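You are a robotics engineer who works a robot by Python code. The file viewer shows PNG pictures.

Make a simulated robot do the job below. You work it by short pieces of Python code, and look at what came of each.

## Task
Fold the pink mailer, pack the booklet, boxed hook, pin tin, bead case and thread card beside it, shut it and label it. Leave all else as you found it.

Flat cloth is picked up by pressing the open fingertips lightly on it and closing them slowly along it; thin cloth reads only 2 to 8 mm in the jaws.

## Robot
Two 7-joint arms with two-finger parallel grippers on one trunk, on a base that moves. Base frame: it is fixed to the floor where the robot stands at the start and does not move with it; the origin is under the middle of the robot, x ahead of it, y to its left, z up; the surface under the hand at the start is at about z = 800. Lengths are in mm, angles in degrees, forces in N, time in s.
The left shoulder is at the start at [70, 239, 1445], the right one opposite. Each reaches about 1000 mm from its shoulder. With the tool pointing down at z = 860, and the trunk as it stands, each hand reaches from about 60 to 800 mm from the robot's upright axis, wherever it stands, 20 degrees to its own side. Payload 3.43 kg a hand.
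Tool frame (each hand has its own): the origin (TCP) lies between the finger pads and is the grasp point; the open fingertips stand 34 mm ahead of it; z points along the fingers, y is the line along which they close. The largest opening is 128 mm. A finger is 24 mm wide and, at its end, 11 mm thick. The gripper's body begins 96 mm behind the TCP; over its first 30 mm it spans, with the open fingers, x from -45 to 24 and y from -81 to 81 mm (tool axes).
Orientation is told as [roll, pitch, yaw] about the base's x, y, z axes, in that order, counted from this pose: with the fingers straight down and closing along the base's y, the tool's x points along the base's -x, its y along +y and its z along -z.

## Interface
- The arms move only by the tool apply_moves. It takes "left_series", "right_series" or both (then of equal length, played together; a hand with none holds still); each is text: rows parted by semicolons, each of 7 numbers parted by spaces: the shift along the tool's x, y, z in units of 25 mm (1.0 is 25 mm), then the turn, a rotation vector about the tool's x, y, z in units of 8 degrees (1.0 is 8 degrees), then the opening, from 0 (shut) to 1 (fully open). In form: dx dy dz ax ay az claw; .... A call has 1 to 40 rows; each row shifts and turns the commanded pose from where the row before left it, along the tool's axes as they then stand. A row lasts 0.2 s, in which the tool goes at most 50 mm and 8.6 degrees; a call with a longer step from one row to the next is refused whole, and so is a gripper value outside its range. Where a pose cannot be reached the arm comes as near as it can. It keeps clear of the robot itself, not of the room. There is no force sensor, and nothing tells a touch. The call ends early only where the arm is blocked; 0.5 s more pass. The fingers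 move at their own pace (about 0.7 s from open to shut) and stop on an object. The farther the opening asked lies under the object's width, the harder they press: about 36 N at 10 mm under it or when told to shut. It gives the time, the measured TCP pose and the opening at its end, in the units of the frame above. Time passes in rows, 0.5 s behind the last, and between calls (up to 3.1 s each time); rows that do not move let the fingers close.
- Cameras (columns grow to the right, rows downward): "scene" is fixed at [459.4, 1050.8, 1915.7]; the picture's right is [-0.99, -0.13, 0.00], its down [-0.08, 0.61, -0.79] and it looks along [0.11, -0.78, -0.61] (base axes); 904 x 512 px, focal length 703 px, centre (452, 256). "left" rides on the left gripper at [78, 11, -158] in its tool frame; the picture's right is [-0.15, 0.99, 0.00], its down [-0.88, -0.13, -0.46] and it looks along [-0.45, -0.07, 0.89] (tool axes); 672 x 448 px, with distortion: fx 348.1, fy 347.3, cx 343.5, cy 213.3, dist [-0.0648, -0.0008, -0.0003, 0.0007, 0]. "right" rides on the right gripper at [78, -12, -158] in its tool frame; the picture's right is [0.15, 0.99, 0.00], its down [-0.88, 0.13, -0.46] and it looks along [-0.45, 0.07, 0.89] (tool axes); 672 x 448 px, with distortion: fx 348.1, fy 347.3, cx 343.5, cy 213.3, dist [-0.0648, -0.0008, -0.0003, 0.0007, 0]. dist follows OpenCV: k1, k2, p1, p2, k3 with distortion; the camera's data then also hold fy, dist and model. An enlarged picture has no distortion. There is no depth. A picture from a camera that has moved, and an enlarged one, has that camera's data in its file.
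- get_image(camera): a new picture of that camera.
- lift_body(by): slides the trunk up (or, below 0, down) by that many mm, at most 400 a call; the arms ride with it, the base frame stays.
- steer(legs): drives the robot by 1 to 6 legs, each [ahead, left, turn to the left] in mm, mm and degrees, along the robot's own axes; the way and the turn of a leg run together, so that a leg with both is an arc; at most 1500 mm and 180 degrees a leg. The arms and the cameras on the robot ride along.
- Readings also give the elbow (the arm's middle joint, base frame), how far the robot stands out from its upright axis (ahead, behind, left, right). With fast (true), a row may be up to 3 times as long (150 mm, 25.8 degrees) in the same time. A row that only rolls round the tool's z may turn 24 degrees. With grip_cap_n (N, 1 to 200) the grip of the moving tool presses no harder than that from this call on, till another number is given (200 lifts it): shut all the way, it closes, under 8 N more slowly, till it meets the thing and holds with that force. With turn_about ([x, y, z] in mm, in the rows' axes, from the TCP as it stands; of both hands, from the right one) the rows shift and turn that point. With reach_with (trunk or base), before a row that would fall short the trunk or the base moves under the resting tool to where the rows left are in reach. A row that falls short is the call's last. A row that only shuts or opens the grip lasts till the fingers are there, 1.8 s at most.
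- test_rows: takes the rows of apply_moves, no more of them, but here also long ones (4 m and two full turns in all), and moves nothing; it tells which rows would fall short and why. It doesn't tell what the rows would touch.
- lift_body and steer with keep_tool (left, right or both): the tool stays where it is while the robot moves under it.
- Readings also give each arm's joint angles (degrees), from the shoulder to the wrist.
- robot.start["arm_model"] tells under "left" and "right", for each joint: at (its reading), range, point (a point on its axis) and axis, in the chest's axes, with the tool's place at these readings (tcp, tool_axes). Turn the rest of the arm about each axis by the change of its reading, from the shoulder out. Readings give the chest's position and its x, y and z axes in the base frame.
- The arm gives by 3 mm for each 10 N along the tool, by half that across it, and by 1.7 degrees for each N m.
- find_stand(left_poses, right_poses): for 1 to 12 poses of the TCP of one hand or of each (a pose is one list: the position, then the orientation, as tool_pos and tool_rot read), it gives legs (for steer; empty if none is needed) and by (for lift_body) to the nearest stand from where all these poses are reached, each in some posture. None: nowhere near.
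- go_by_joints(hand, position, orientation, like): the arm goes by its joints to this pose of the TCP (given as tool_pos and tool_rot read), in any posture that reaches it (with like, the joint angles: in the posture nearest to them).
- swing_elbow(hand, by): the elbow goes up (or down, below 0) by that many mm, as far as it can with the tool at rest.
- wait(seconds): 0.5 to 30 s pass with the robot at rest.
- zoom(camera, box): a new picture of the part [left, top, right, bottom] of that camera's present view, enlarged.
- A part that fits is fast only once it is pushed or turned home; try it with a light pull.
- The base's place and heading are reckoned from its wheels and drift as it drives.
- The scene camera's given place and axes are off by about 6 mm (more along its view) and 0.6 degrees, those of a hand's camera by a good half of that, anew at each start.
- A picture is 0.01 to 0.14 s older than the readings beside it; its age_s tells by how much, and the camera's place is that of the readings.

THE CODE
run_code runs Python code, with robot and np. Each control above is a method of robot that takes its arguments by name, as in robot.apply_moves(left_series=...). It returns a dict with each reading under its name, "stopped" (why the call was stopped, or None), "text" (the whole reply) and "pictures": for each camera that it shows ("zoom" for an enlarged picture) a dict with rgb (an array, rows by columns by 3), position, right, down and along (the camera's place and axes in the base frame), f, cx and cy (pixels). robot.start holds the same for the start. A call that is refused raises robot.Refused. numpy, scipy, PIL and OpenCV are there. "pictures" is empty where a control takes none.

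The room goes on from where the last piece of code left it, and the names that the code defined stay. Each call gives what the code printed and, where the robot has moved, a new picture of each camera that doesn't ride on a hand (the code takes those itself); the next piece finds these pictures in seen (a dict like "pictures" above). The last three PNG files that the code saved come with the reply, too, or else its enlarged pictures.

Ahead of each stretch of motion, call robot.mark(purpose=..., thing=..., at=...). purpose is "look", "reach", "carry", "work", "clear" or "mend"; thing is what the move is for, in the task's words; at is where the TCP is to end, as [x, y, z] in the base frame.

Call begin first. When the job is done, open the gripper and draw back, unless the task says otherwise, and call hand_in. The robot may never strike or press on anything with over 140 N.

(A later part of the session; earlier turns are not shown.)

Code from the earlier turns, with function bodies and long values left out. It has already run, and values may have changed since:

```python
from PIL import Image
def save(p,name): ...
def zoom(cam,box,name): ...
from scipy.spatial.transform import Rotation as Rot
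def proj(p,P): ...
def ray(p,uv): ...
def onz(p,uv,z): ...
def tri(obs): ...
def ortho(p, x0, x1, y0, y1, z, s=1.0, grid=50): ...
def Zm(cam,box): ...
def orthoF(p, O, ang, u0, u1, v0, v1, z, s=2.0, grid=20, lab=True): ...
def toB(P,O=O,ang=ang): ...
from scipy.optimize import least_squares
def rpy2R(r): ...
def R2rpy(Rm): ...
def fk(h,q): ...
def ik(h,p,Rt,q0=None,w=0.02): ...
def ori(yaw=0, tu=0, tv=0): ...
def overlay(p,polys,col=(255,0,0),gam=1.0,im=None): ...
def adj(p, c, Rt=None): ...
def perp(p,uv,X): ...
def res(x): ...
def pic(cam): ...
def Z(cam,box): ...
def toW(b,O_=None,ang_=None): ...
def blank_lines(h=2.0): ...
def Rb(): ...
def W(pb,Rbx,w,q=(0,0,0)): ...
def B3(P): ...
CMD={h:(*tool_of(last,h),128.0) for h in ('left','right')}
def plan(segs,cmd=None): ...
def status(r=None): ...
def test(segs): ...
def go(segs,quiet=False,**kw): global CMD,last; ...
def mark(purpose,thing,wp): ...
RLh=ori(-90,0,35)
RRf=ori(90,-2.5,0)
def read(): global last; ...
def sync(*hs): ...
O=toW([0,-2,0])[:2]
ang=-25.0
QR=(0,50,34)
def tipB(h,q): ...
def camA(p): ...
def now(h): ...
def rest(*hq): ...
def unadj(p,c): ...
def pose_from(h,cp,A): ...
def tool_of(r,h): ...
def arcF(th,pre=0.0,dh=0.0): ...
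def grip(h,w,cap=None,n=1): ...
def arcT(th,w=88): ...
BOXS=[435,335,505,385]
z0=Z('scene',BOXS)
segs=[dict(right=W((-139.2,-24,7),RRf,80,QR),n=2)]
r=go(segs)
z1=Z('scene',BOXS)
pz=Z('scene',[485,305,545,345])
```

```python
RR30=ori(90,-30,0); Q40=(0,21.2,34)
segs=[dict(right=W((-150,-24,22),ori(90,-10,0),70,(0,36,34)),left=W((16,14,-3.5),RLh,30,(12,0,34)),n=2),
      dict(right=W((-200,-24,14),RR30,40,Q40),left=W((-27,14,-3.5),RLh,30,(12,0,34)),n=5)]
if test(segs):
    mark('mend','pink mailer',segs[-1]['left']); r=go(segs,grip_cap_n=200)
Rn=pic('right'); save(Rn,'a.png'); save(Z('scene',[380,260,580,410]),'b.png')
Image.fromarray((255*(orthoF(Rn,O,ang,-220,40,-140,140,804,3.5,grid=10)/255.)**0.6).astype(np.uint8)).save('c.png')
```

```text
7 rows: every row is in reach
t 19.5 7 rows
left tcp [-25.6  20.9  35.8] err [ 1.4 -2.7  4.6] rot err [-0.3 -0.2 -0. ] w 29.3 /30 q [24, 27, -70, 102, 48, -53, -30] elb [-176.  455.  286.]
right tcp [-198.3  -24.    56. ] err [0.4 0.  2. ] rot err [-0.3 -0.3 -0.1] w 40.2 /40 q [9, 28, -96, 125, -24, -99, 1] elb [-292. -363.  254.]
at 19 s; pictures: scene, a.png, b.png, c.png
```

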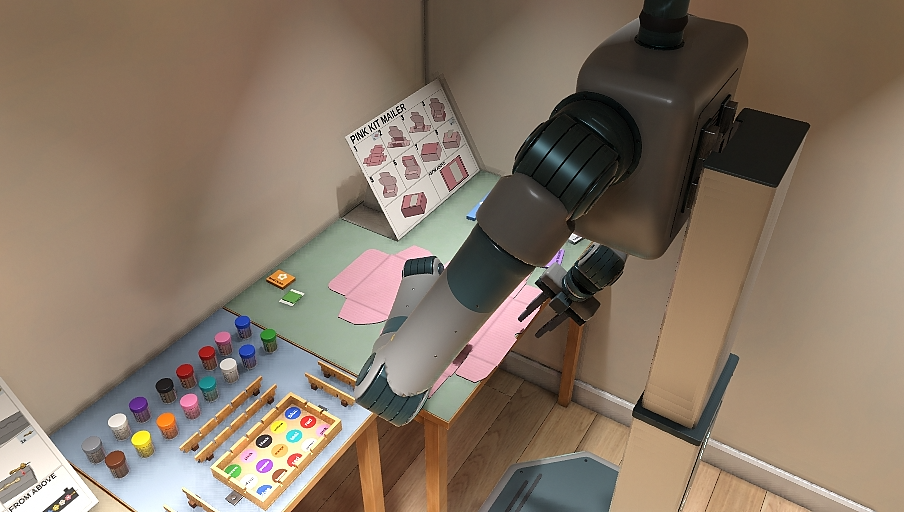

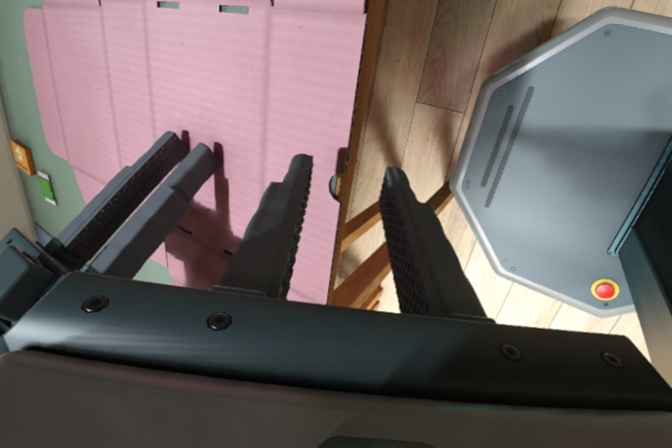

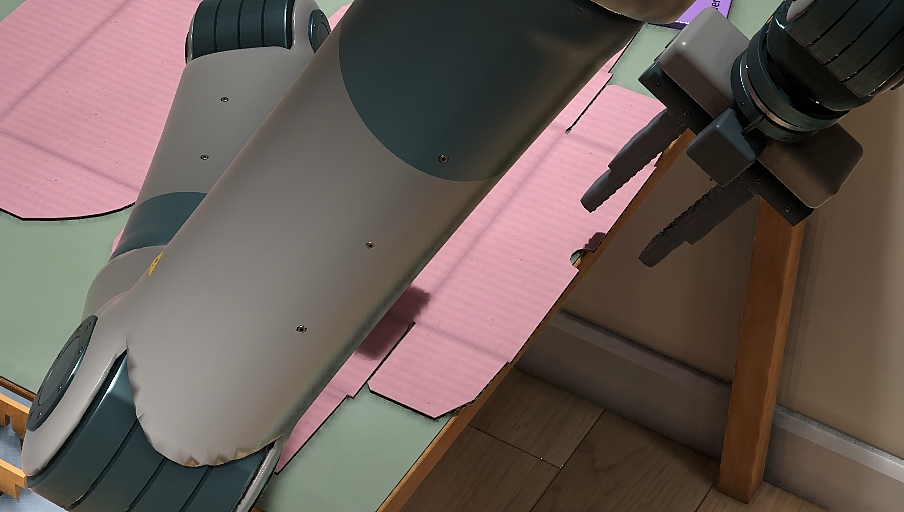

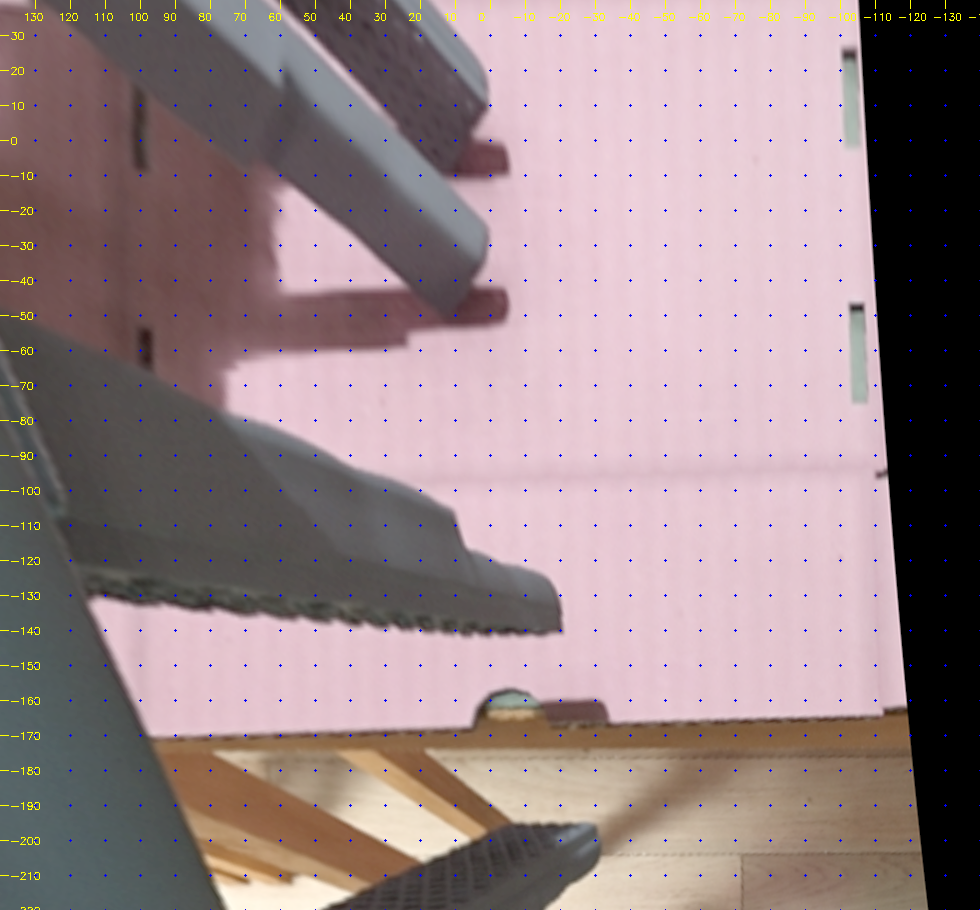

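```python
OT,angT=O.copy(),ang
def shiftframe(du,dv,da):
    global O,ang
    O=toW([du,dv,0])[:2]; ang=ang+da
def bias(h,d):
    p,Rm,w=CMD[h]; CMD[h]=(p+Rb()@np.array(d,float),Rm,w)
bias('right',(-0.5,-0.7,1.3)); bias('left',(0,-0.5,1.0))
shiftframe(-26.5,-1.2,1.85)
def frontpt(th):
    t=np.radians(th)
    if th<=60:
        s=9+7*min(1,th/40); return (-69.5-71.5*np.cos(t)-np.sin(t)+0.5*s,-24,71.5*np.sin(t)-0.866*s+1-np.cos(t))
    return (-69.5-55.5*np.cos(t)-1.5*np.sin(t),-24,1+55.5*np.sin(t)-1.5*np.cos(t))
segs=[dict(right=W((-148,-24,-12),RR30,40,Q40),n=2),dict(right=W((-137,-24,-11),RR30,40,Q40))]+[dict(right=W(frontpt(th),RR30,40,Q40)) for th in (0,7,18,32,46)]
if test(segs):
    mark('work','pink mailer front wall',segs[-1]['right']); r=go(segs)
save(pic('right'),'a.png'); save(Z('scene',[380,260,580,410]),'b.png')
```

```text
8 rows: every row is in reach
t 21.6 8 rows
left tcp [ 2.2 21.8 35.8] err [ 1.9 -2.6  3.6] rot err [-0.4 -0.3  0. ] w 29.5 /30 q [24, 27, -70, 102, 48, -53, -30] elb [-135.  460.  286.]
right tcp [-113.3  -25.2   77. ] err [-2.8 -1.2 -0.9] rot err [-0.3  0.3 -0.2] w 41.0 /40 q [16, 29, -91, 128, -15, -98, -3] elb [-235. -360.  266.]
at 22 s; pictures: scene, a.png, b.png
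```

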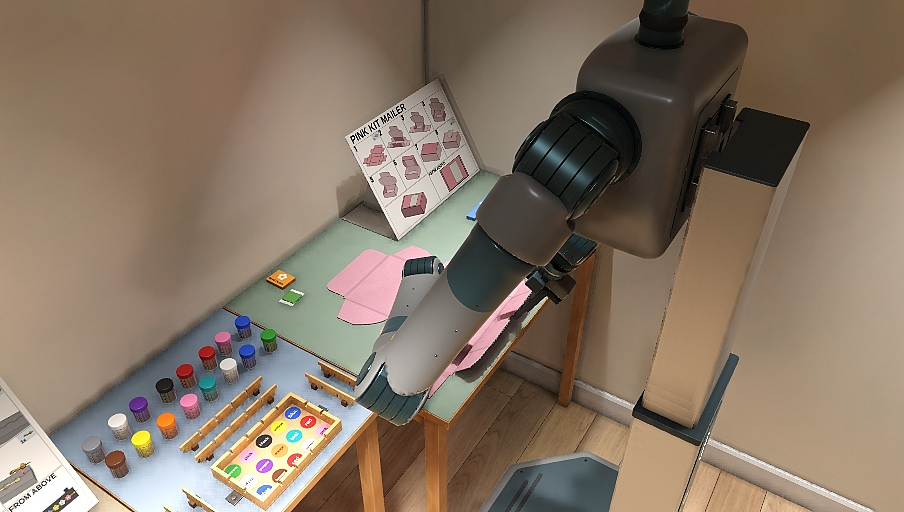

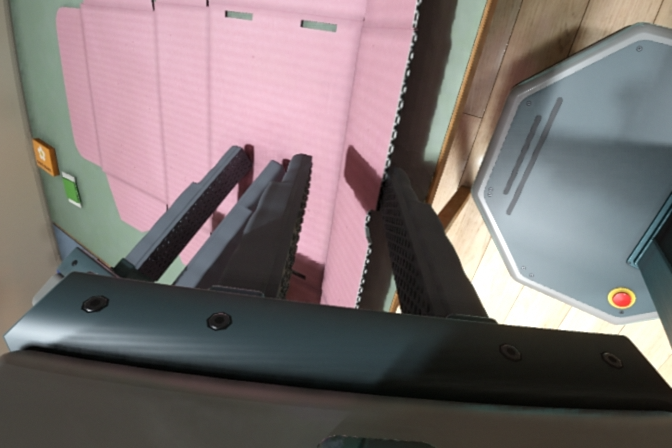

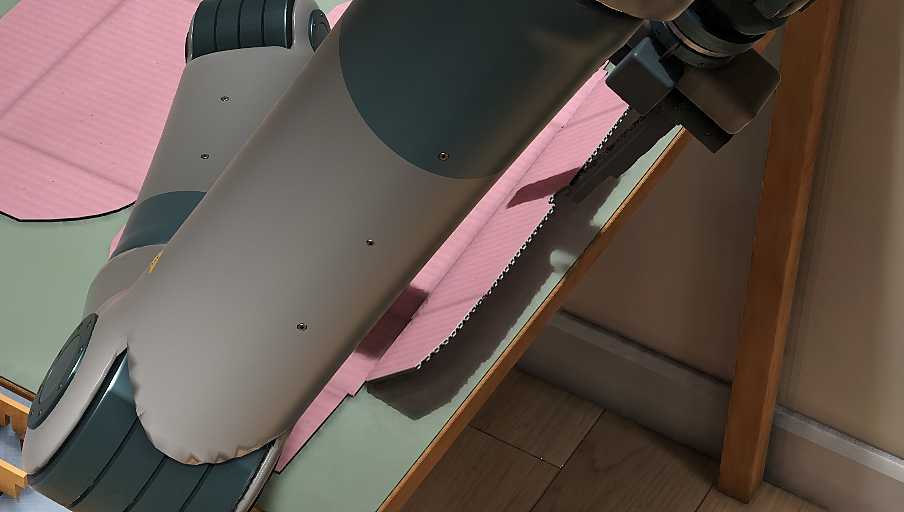

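```python
p,Rm,w=CMD['left']; wl=(p+np.array([0,0,-1.5]),Rm,22.0)
segs=[dict(right=W(frontpt(60),RR30,40,Q40),left=wl)]+[dict(right=W(frontpt(th),RR30,40,Q40)) for th in (75,90)]
mark('work','pink mailer front wall',W(frontpt(120),RR30,40,Q40)); r=go(segs)
a=pic('right')
segs=[dict(right=W(frontpt(th),RR30,40,Q40)) for th in (105,120)]
r=go(segs)
save(a,'a.png'); save(pic('right'),'b.png'); save(pic('left'),'c.png')
```

```text
t 22.8 3 rows
left tcp [ 1.3 21.6 35.7] err [ 1.  -2.8  5. ] rot err [-0.5 -0.3  0.1] w 22.2 /22 q [23, 27, -70, 102, 48, -53, -30] elb [-135.  460.  286.]
right tcp [-73.2 -24.6  96.4] err [-3.6 -0.6 -0.1] rot err [-0.1  0.1 -0.2] w 40.6 /40 q [19, 29, -88, 129, -10, -98, -6] elb [-211. -359.  275.]
t 23.8 2 rows
left tcp [ 1.3 21.6 35.7] err [ 1.  -2.8  5. ] rot err [-0.5 -0.3  0.1] w 22.2 /22 q [23, 27, -70, 102, 48, -53, -30] elb [-135.  460.  286.]
right tcp [-44.3 -24.1  91.2] err [-2.6 -0.1  1.3] rot err [-0.   0.  -0.2] w 40.6 /40 q [22, 29, -86, 126, -6, -95, -6] elb [-192. -361.  283.]
at 24 s; pictures: scene, a.png, b.png, c.png
```

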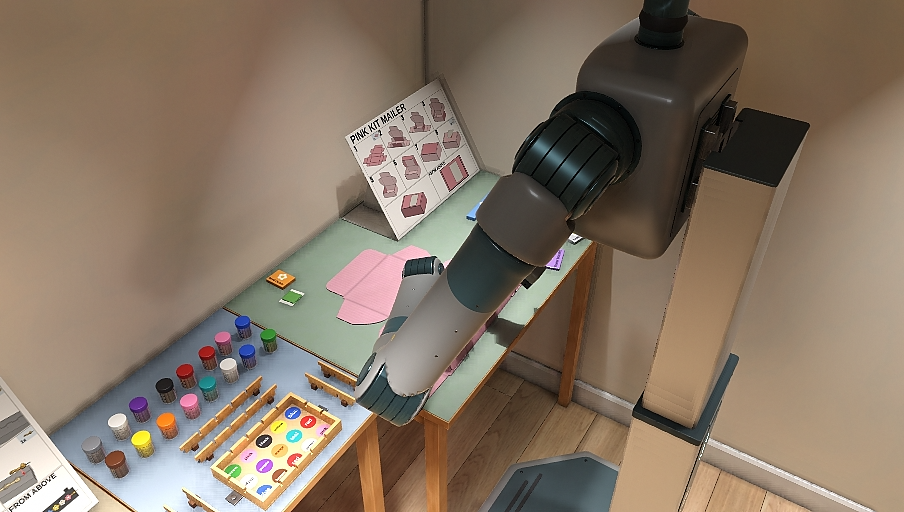

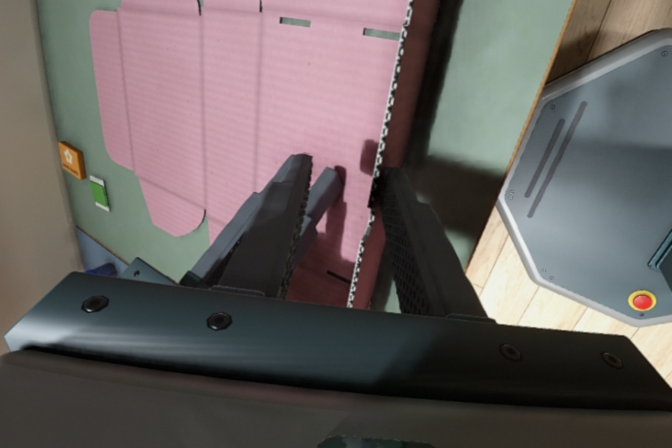

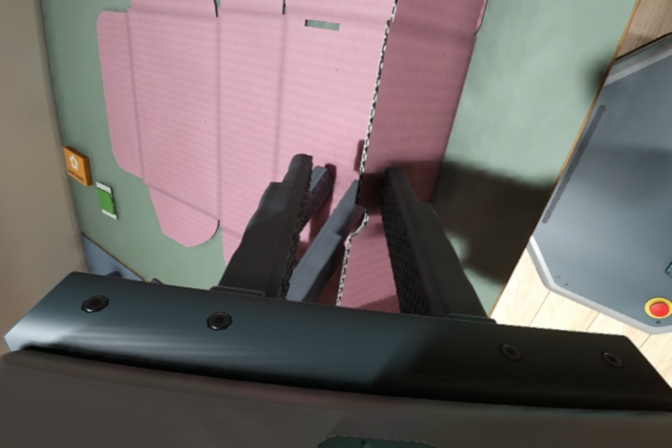

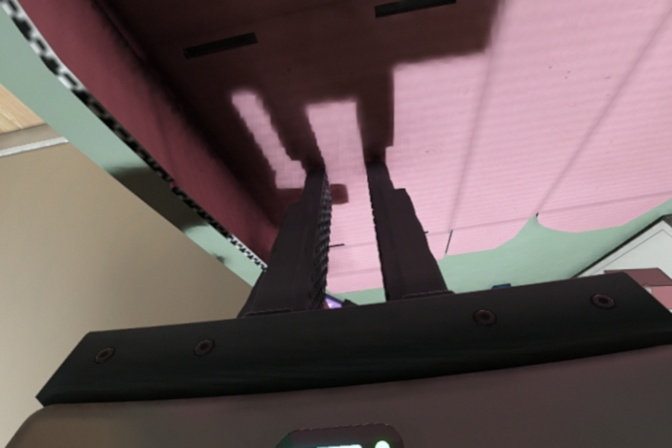

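```python
def hinge(P,a,deg):
    Rm=Rot.from_rotvec(np.array(a,float)*np.radians(deg)).as_matrix(); P=np.array(P,float)
    T=np.eye(4); T[:3,:3]=Rm; T[:3,3]=P-Rm@P; return T
A=dict(front=0,back=0,lid=0,tuck=0,eFL=0,eFR=0,eBL=0,eBR=0,wL=0,wR=0,sL=0,sR=0,rL=0,rR=0)
def panels(A,T0=None):
    T0=np.eye(4) if T0 is None else T0; H=1.0; P={}
    TF=T0@hinge((-69.5,0,H),(0,1,0),A['front']); TB=T0@hinge((69.5,0,H),(0,-1,0),A['back'])
    TL=TB@hinge((141,0,H),(0,-1,0),A['lid']); TT=TL@hinge((276,0,H),(0,-1,0),A['tuck'])
    P['floor']=(T0,[(-69.5,-108.5),(69.5,-108.5),(69.5,108.5),(-69.5,108.5)])
    P['front']=(TF,[(-69.5,-106),(-141,-106),(-141,-10),(-131,-4),(-131,4),(-141,10),(-141,106),(-69.5,106)])
    P['back']=(TB,[(69.5,-106),(141,-106),(141,106),(69.5,106)])
    P['lid']=(TL,[(141,-97),(276,-97),(276,97),(141,97)])
    P['tuck']=(TT,[(276,-93),(322,-93),(336,-87),(342,-73),(342,73),(336,87),(322,93),(276,93)])
    for s,n in ((1,'L'),(-1,'R')):
        P['eF'+n]=(TF@hinge((0,106*s,H),(s,0,0),A['eF'+n]),[(-139,106*s),(-136,146*s),(-123,171*s),(-76,171*s),(-72,167*s),(-72,106*s)])
        P['eB'+n]=(TB@hinge((0,106*s,H),(s,0,0),A['eB'+n]),[(139,106*s),(136,146*s),(123,171*s),(76,171*s),(72,167*s),(72,106*s)])
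        P['w'+n]=(TL@hinge((0,97*s,H),(s,0,0),A['w'+n]),[(143,97*s),(148,116*s),(160,133*s),(178,148*s),(200,161*s),(247,161*s),(270,97*s)])
        TS=T0@hinge((0,108.5*s,H),(s,0,0),A['s'+n]); P['s'+n]=(TS,[(-71,108.5*s),(-71,181*s),(71,181*s),(71,108.5*s)])
        TI=TS@hinge((0,181*s,H),(s,0,0),A['r'+n]/2)@hinge((0,187*s,H),(s,0,0),A['r'+n]/2)
        P['i'+n]=(TI,[(-67,187*s),(-63.5,256*s),(-49,256*s),(-48,259.5*s),(-25,259.5*s),(-24,256*s),(24,256*s),(25,259.5*s),(48,259.5*s),(49,256*s),(63.5,256*s),(67,187*s)])
        for k,g in enumerate((1,-1)): P['slot%s%d'%(n,k)]=(T0,[(22*g,100*s),(51*g,100*s),(51*g,104.5*s),(22*g,104.5*s)])
    return {k:np.array([(T@np.array([a,b,2.0 if k.startswith(('slot','floor')) else 1.0,1]))[:3] for a,b in pl]) for k,(T,pl) in P.items()}
def lines(A,only=None,T0=None):
    return [[toW(p) for p in np.vstack([v,v[:1]])] for k,v in panels(A,T0).items() if only is None or k.startswith(tuple(only))]
def show(p,name,A_=None,only=None,gam=0.8,col=(0,0,255),T0=None):
    im=overlay(p,lines(A if A_ is None else A_,only,T0),col=col,gam=gam); Image.fromarray(im).save(name); return im
def angle_front(p,uv):
    best=None
    for th in np.arange(0,150,0.5):
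        t=np.radians(th); a=toW([-69.5-71.5*np.cos(t),0,1+71.5*np.sin(t)]); d_=Rb()@np.array([0,1,0])
        o,d=ray(p,uv); n=np.cross(d,d_); e=abs((a-o)@n/np.linalg.norm(n))
        if th>50 and (best is None or e<best[0]): best=(e,th)
    return best
pb=pic('right'); print('pressed',angle_front(pb,(374,110)))
segs=[dict(right=W(frontpt(th),RR30,40,Q40)) for th in (105,90,76)]
mark('clear','pink mailer front wall',segs[-1]['right']); r=go(segs)
A['front']=90
show(pic('right'),'a.png'); show(pic('left'),'b.png')
```

```text
pressed (np.float64(0.07277255316972159), np.float64(117.5))
t 24.8 3 rows
left tcp [ 0.9 22.6 35.6] err [ 0.6 -1.8  4.9] rot err [-0.3 -0.2  0.1] w 22.2 /22 q [23, 27, -70, 102, 48, -53, -30] elb [-135.  460.  286.]
right tcp [-83.1 -24.3  92.3] err [-0.  -0.3 -2.2] rot err [-0.1 -0.3 -0.3] w 40.2 /40 q [18, 29, -89, 129, -12, -98, -5] elb [-214. -360.  272.]
at 25 s; pictures: scene, a.png, b.png
```

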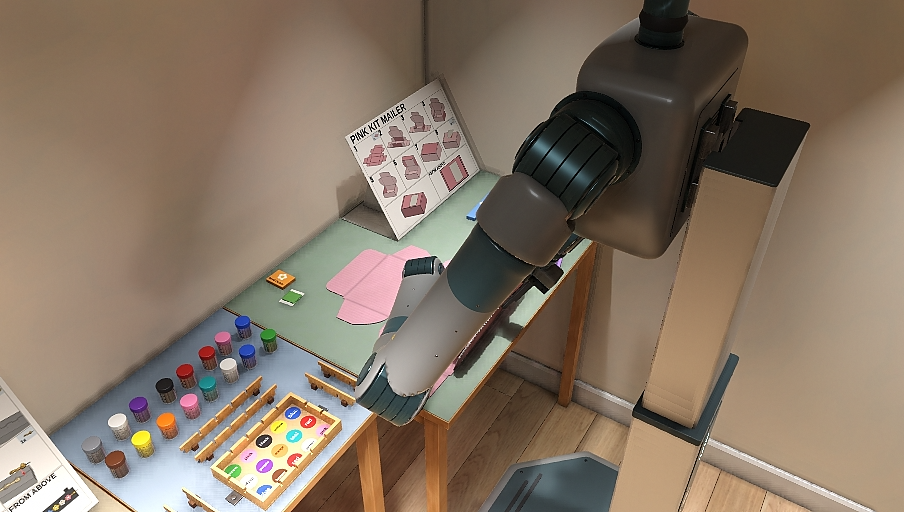

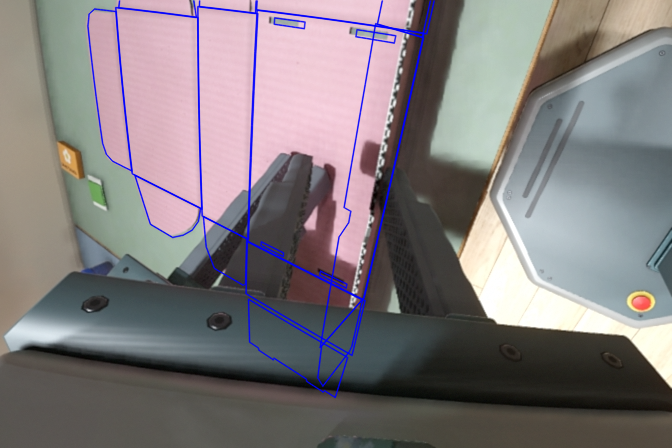

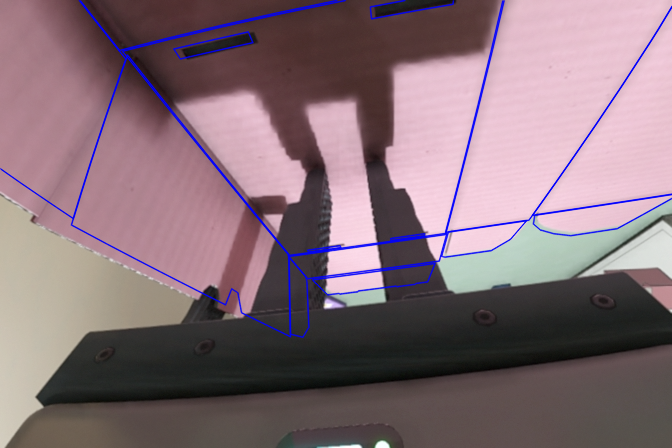

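```python
pb=pic('right'); print(angle_front(pb,(392,108)))
save(Z('right',[320,120,470,250]),'a.png'); save(Z('left',[140,250,290,350]),'b.png')
rest(('right',Q40))
```

```text
(np.float64(0.12393413473925413), np.float64(77.0))
right pt [-83.56 -23.13  54.45] cmd [-84.38 -24.    54.49] rot err [-0.03 -0.26 -0.21]
at 25 s; pictures: a.png, b.png
```

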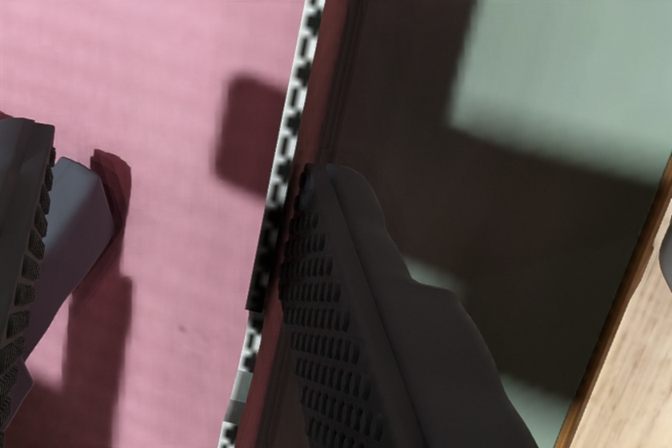

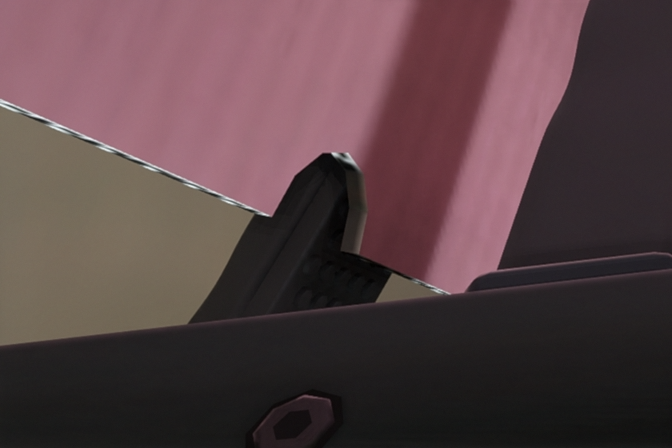

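```python
segs=[dict(right=W(frontpt(th),RR30,40,Q40)) for th in (66,54)]
mark('clear','pink mailer front wall',segs[-1]['right']); r=go(segs)
A['front']=65
pb=pic('right'); show(pb,'a.png',only=['front','floor']); show(pic('left'),'b.png',only=['front','floor'])
```

```text
t 25.7 2 rows
left tcp [ 0.9 22.6 35.6] err [ 0.6 -1.8  4.9] rot err [-0.4 -0.2  0. ] w 22.2 /22 q [23, 27, -70, 102, 48, -53, -30] elb [-135.  460.  286.]
right tcp [-104.   -23.9   84. ] err [-1.   0.1 -0.4] rot err [-0.2 -0.2 -0.3] w 40.4 /40 q [16, 29, -90, 128, -15, -98, -4] elb [-233. -361.  268.]
at 26 s; pictures: scene, a.png, b.png
```

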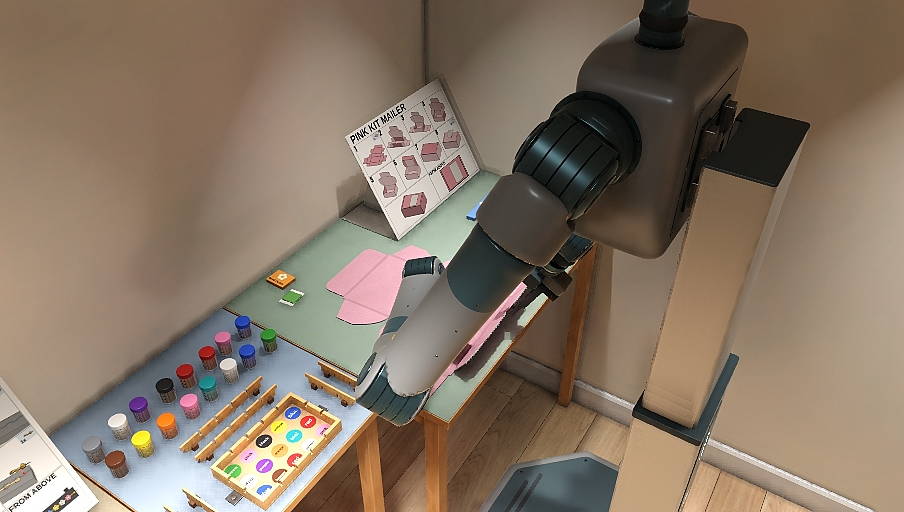

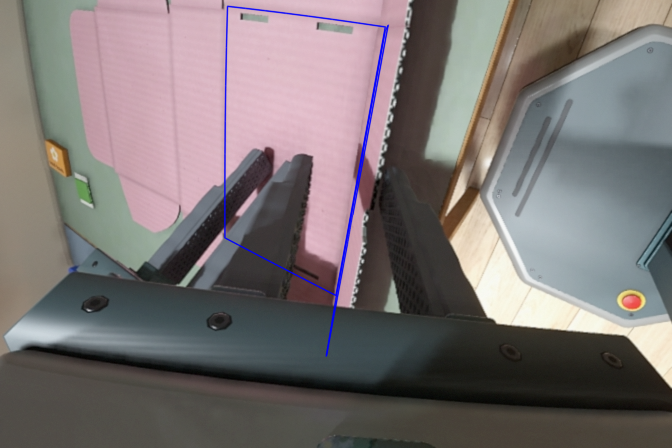

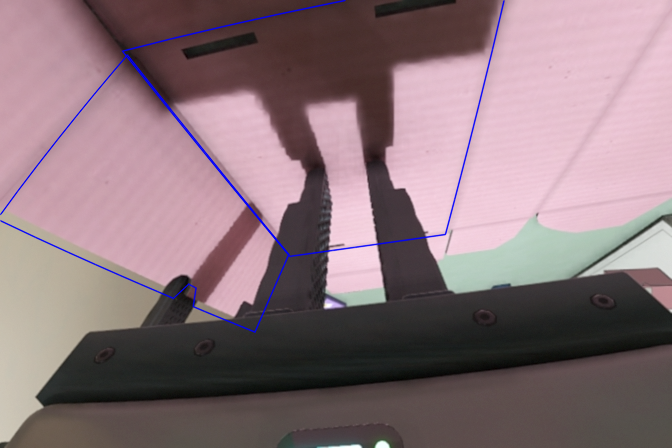

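```python
segs=[dict(right=W(frontpt(th),RR30,40,Q40)) for th in (44,34)]
mark('clear','pink mailer front wall',segs[-1]['right']); r=go(segs)
A['front']=34
pb=pic('right'); show(pb,'a.png',only=['front','floor']); show(pic('left'),'b.png',only=['front','floor'])
```

```text
t 26.6 2 rows
left tcp [ 0.9 22.6 35.6] err [ 0.6 -1.8  4.9] rot err [-0.4 -0.2  0. ] w 22.2 /22 q [23, 27, -70, 102, 48, -53, -30] elb [-135.  460.  286.]
right tcp [-121.3  -24.6   66.9] err [-0.8 -0.6 -0.4] rot err [-0.1 -0.2 -0.3] w 40.4 /40 q [15, 29, -93, 126, -17, -96, -2] elb [-237. -360.  266.]
at 27 s; pictures: scene, a.png, b.png
```

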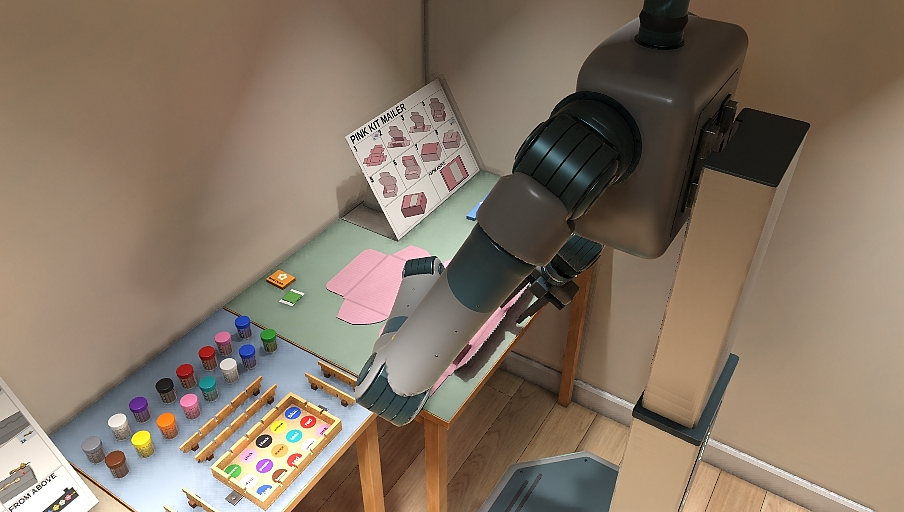

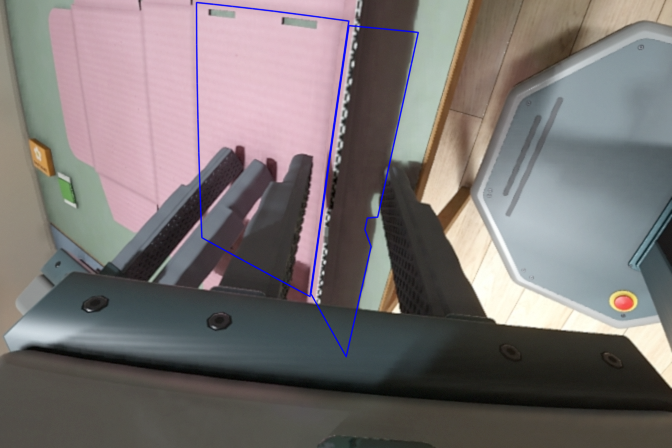

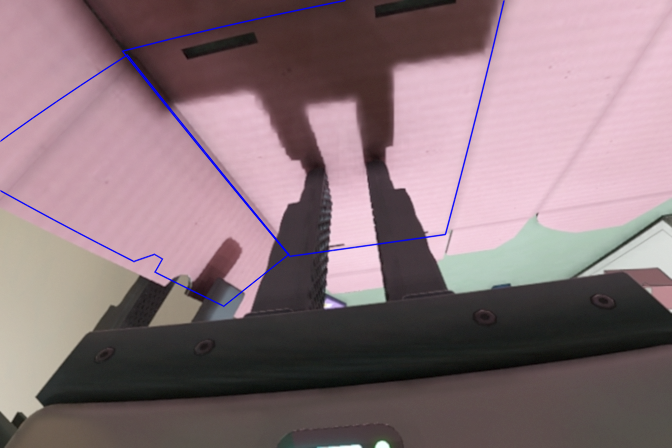

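```python
pb=pic('right')
def edge_angle(p,uv,lo=20,hi=180):
    best=None
    for th in np.arange(lo,hi,0.25):
        t=np.radians(th); a=toW([-69.5-71.5*np.cos(t),0,1+71.5*np.sin(t)]); d_=Rb()@np.array([0,1,0])
        o,d=ray(p,uv); n=np.cross(d,d_); e=abs((a-o)@n/np.linalg.norm(n))
        if best is None or e<best[0]: best=(e,th)
    return best
for row in (40,100,140):
    seg=pb['rgb'][row-3:row+4,320:375].astype(float).mean(0); g=seg[:,1]; 
    c=320+np.argmax(g*(np.abs(seg[:,0]-seg[:,1])<25)); print(row,c,edge_angle(pb,(c,row)))
A['front']=54; show(Z('right',[230,0,450,200]),'a.png',only=['front','floor'])
show(Z('scene',[410,270,570,410]),'b.png',only=['front','floor','eF'])
```

```text
40 351 (np.float64(0.039632039074440795), np.float64(58.5))
100 343 (np.float64(0.09501293893688956), np.float64(58.25))
140 337 (np.float64(0.08008911197824357), np.float64(58.25))
at 27 s; pictures: a.png, b.png
```

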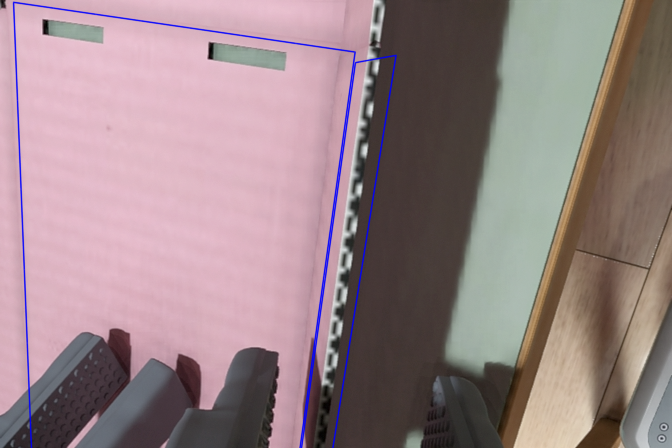

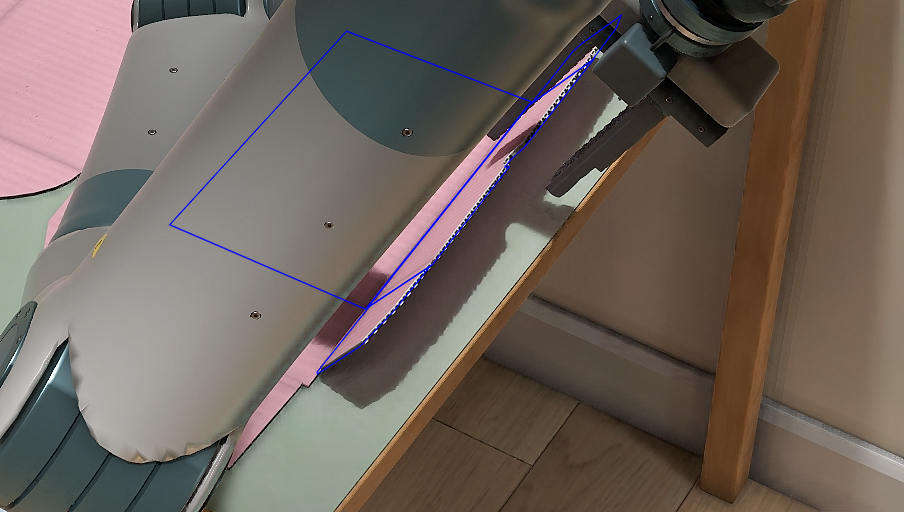

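```python
shiftframe(1.5,0,0)
QL=(12,0,34)
segs=[dict(left=W((4,12,9),RLh,16,QL),right=W(frontpt(42),RR30,40,Q40)),dict(left=W((36,12,8),RLh,16,QL),right=W(frontpt(48),RR30,40,Q40)),dict(left=W((38,12,-3.5),RLh,16,QL),right=W(frontpt(52),RR30,40,Q40),n=2)]
segs+=[dict(right=W(frontpt(th),RR30,40,Q40)) for th in (70,90,110,130,145,152)]
if test(segs):
    mark('work','pink mailer front wall',segs[-1]['right']); r=go(segs)
    A['front']=150; show(pic('right'),'a.png',only=['front','floor'])
    segs=[dict(right=W(frontpt(th),RR30,40,Q40)) for th in (130,108,86,68)]
    mark('clear','pink mailer front wall',segs[-1]['right']); r=go(segs)
    A['front']=80
    pb=pic('right'); show(pb,'b.png',only=['front','floor']); show(pic('left'),'c.png',only=['front','floor'])
```

```text
10 rows: every row is in reach
t 29.2 10 rows
left tcp [38.6 20.1 36.3] err [ 0.6 -1.6  5.1] rot err [-0.2 -0.2 -0.1] w 16.0 /16 q [26, 26, -69, 97, 52, -53, -32] elb [-119.  451.  292.]
right tcp [-23.5 -24.4  73.3] err [-3.7 -0.4  4.9] rot err [-0.1  0.2 -0.2] w 40.3 /40 q [23, 28, -85, 121, -4, -91, -6] elb [-185. -359.  284.]
t 30.7 4 rows
left tcp [38.7 20.1 36.3] err [ 0.7 -1.6  5.1] rot err [-0.3  0.1 -0.4] w 16.0 /16 q [26, 26, -69, 97, 52, -53, -32] elb [-119.  451.  292.]
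right tcp [-91.2 -24.3  91.6] err [-0.9 -0.3 -0.3] rot err [-0.1 -0.4 -0.2] w 40.4 /40 q [18, 29, -89, 129, -12, -99, -5] elb [-223. -360.  272.]
at 31 s; pictures: scene, a.png, b.png, c.png
```

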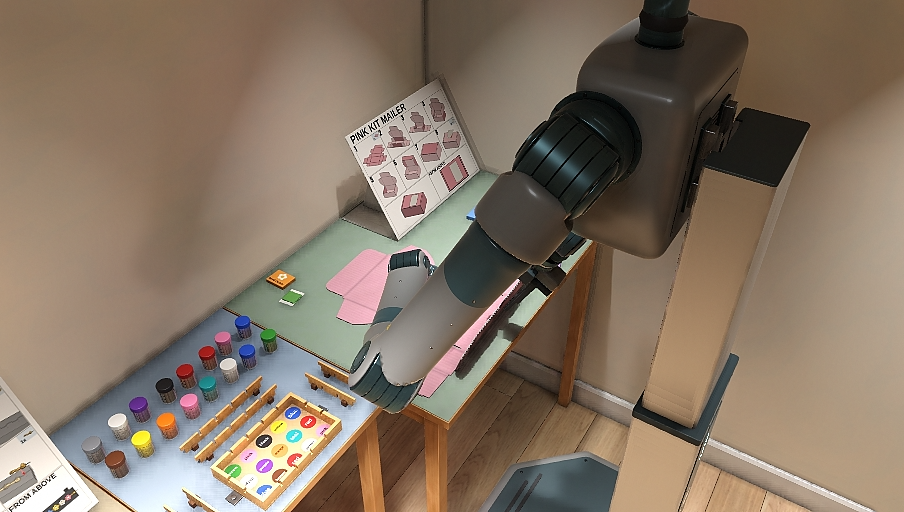

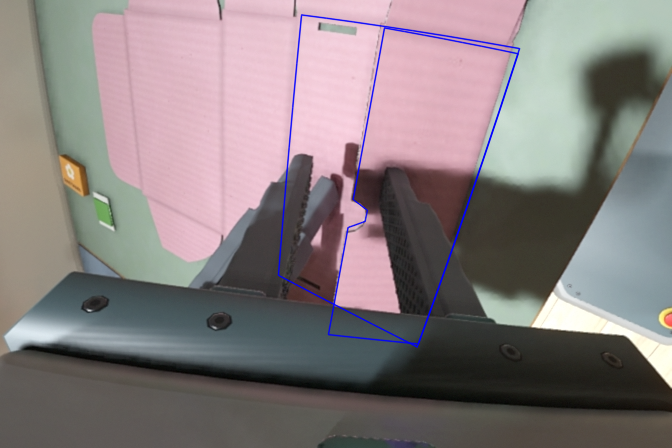

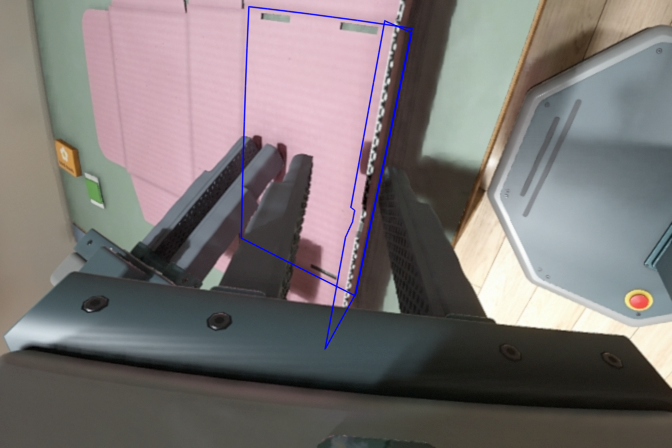

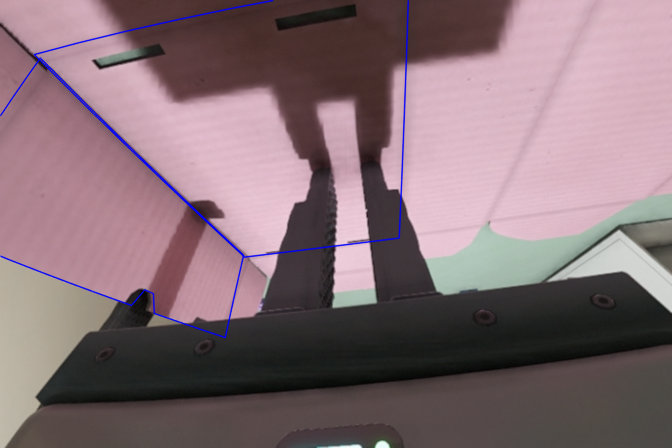

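```python
zl=Z('left',[0,0,300,340]); save(zl,'a.png')
zr=Z('right',[230,0,470,240]); save(zr,'b.png')
zs=Z('scene',[400,270,560,410]); show(zs,'c.png',only=['front','floor','eF'])
```

```text
at 31 s; pictures: a.png, b.png, c.png
```

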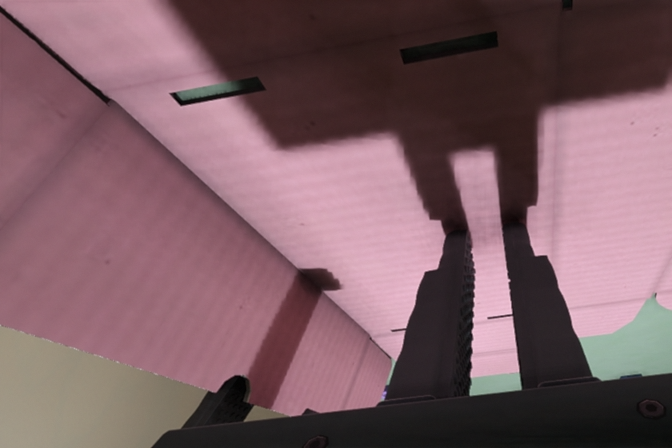

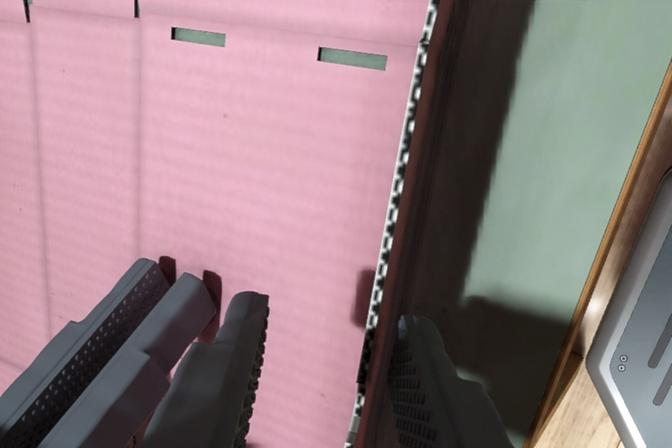

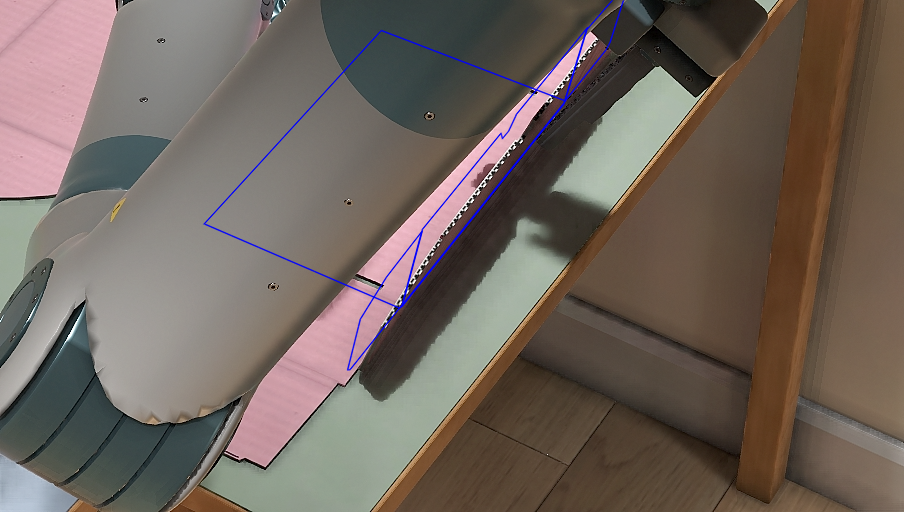

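```python
def fitpose(obs,extra=(),x0=None,A_=None):
    """obs: (pic,uv,fn) fn(P,A)->point(3) or segment(2x3) in box coords; fits du,dv,da + named angles"""
    A0=dict(A if A_ is None else A_)
    def f(x):
        Ai=dict(A0); Ai.update({k:x[3+i] for i,k in enumerate(extra)}); P=panels(Ai)
        Oi=toW([x[0],x[1],0])[:2]; r=[]
        for p,uv,fn in obs:
            g=np.array(fn(P) if callable(fn) else fn,float); o,d=ray(p,uv)
            if g.ndim==1: r+=list(np.cross(toW(g,Oi,ang+x[2])-o,d))
            else:
                a=toW(g[0],Oi,ang+x[2]); b=toW(g[1],Oi,ang+x[2]); n=np.cross(d,b-a); r.append((a-o)@n/np.linalg.norm(n))
        return np.r_[r,0.01*x[:3]]
    s=least_squares(f,np.r_[0,0,0,[A0[k] for k in extra]])
    print('du,dv,da',s.x[:3].round(2),{k:round(s.x[3+i],1) for i,k in enumerate(extra)},'res',s.fun[:-3].round(1)); return s.x
top=lambda P:P['front'][[1,6]]
xx=fitpose([(zl,(218,91),(-36.5,102.3,2)),(zl,(449,47),(36.5,102.3,2)),(zr,(353,58),(-36.5,-102.3,2)),(zr,(198,37),(36.5,-102.3,2)),(zr,(427,30),top),(zr,(392,220),top),(zr,(372,320),top),(zs,(490,174),top),(zs,(400,300),top)],['front'])
rest(('right',Q40))
```

```text
du,dv,da [ 2.49 -1.94  1.68] {'front': np.float64(70.6)} res [-0.7 -0.5  0.8 -1.5 -0.3  0.6  1.8  0.8  0.7  0.6  0.7  0.2 -0.2 -0.7
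 -1.6  0.2  2.2]
right pt [-91.67 -21.4   53.26] cmd [-91.68 -24.    51.9 ] rot err [-0.08 -0.32 -0.21]
at 31 s; pictures: none, as the robot has not moved
```

```python
shiftframe(2.5,-1.9,1.7); A['front']=70.6
def fp(th,rho=60):
    t=np.radians(th); return (-69.5-rho*np.cos(t)-2*np.sin(t),-14-8,1+rho*np.sin(t)-2*np.cos(t))
Q30=(0,16.2,34)
def fw(th): return W(fp(th),ori(90,-min(30,180-th),0),30,Q30)
segs=[dict(right=fw(th)) for th in (85,105,125,140,150)]
mark('work','pink mailer front wall',fw(165)); r=go(segs); rest(('right',Q30))
a=Z('right',[280,0,560,300]); A['front']=148; show(a,'a.png',only=['front','floor'])
r=go([dict(right=fw(156))]); rest(('right',Q30))
b=Z('right',[280,0,560,300]); A['front']=154; show(b,'b.png',only=['front','floor'])
A['front']=154; show(pic('left'),'c.png',only=['front','floor','eF'])
```

```text
t 32.3 5 rows
left tcp [36.8 20.9 36.4] err [ 0.6 -1.6  5.2] rot err [-0.3 -0.1 -0.3] w 16.1 /16 q [26, 26, -69, 97, 52, -53, -32] elb [-108.  456.  292.]
right tcp [-25.6 -22.8  73.5] err [-4.1 -0.8  3.2] rot err [-0.1  0.3 -0.3] w 30.4 /30 q [23, 29, -85, 121, -4, -90, -8] elb [-197. -357.  284.]
right pt [-22.09 -19.97  36.07] cmd [-18.54 -22.    32.73] rot err [-0.12  0.27 -0.23]
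t 33.5 1 rows
left tcp [36.9 20.9 36.3] err [ 0.7 -1.6  5.1] rot err [-0.3 -0.1 -0.2] w 16.1 /16 q [26, 26, -69, 97, 52, -53, -32] elb [-108.  456.  292.]
right tcp [-18.5 -21.2  68.8] err [-3.9  0.8  3.9] rot err [-0.2  0.2 -0.3] w 30.4 /30 q [25, 28, -83, 120, 5, -90, -10] elb [-181. -353.  287.]
right pt [-19.78 -20.81  33.18] cmd [-15.5  -22.    27.23] rot err [-0.09  0.13 -0.12]
at 34 s; pictures: scene, a.png, b.png, c.png
```

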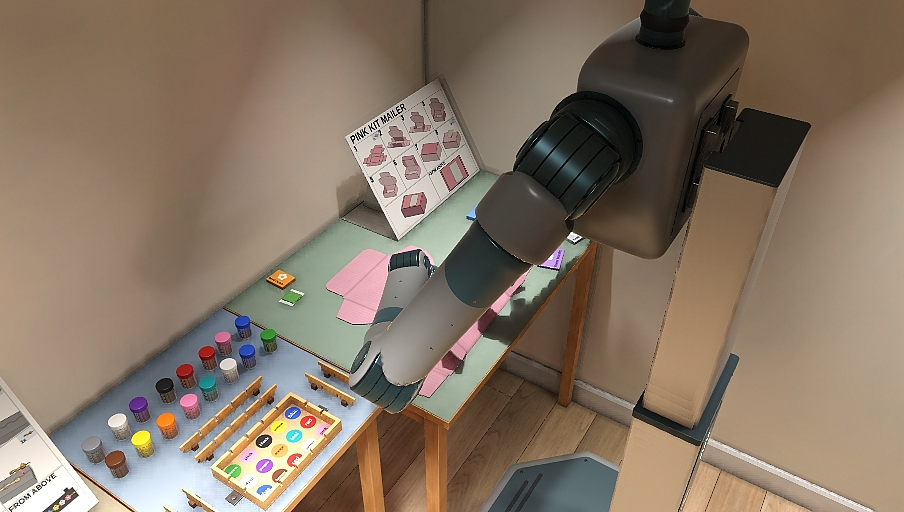

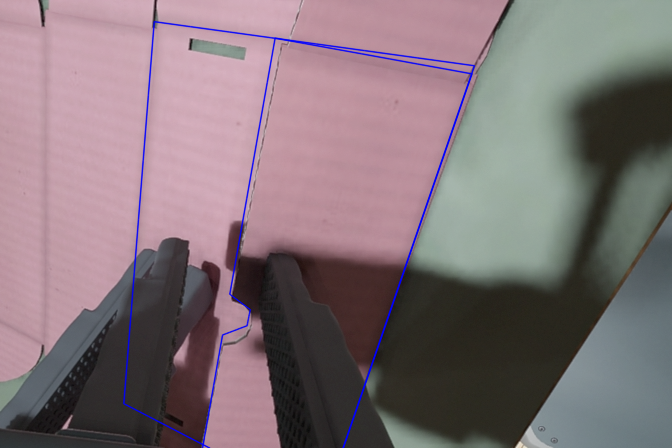

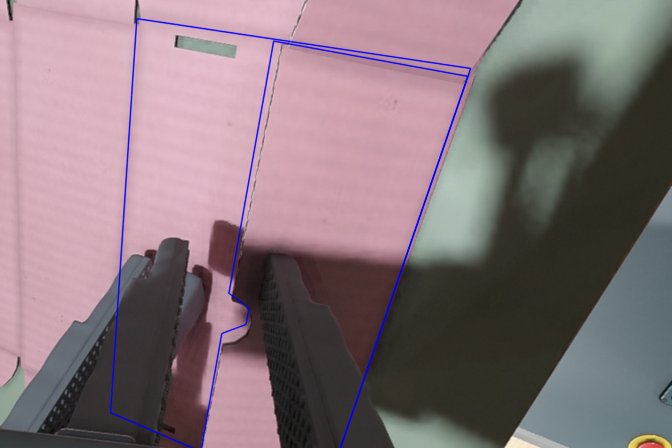

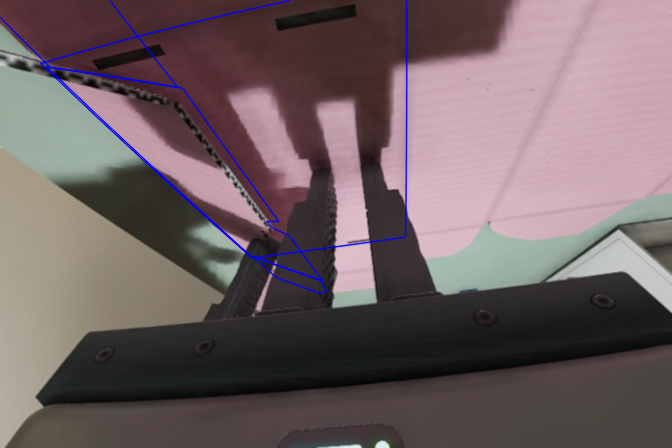

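```python
pl=pic('left')
xx=fitpose([(pl,(128,56),(-36.5,102.3,2)),(pl,(316,16),(36.5,102.3,2)),(b,(206,46),(36.5,-102.3,2)),(pl,(200,137),top),(pl,(250,200),top),(b,(268,130),top),(pl,(5,59),lambda P:P['eFL'][[0,1]]),(pl,(100,85),lambda P:P['eFL'][[0,1]])],['front','eFL'])
A2=dict(A); A2['front']=xx[3]; A2['eFL']=xx[4]
show(Z('scene',[390,270,560,410]),'a.png',A2,only=['front','eF']); save(Z('scene',[410,340,480,390]),'b.png'); save(Z('left',[0,0,240,160]),'c.png')
```

```text
du,dv,da [-0.61 -0.24 -1.04] {'front': np.float64(148.9), 'eFL': np.float64(-34.1)} res [-0.5  0.1  0.4 -0.3  0.2  0.   0.7 -0.6  0.4  0.2 -0.6  0.8 -0.3  0.5]
at 35 s; pictures: a.png, b.png, c.png
```

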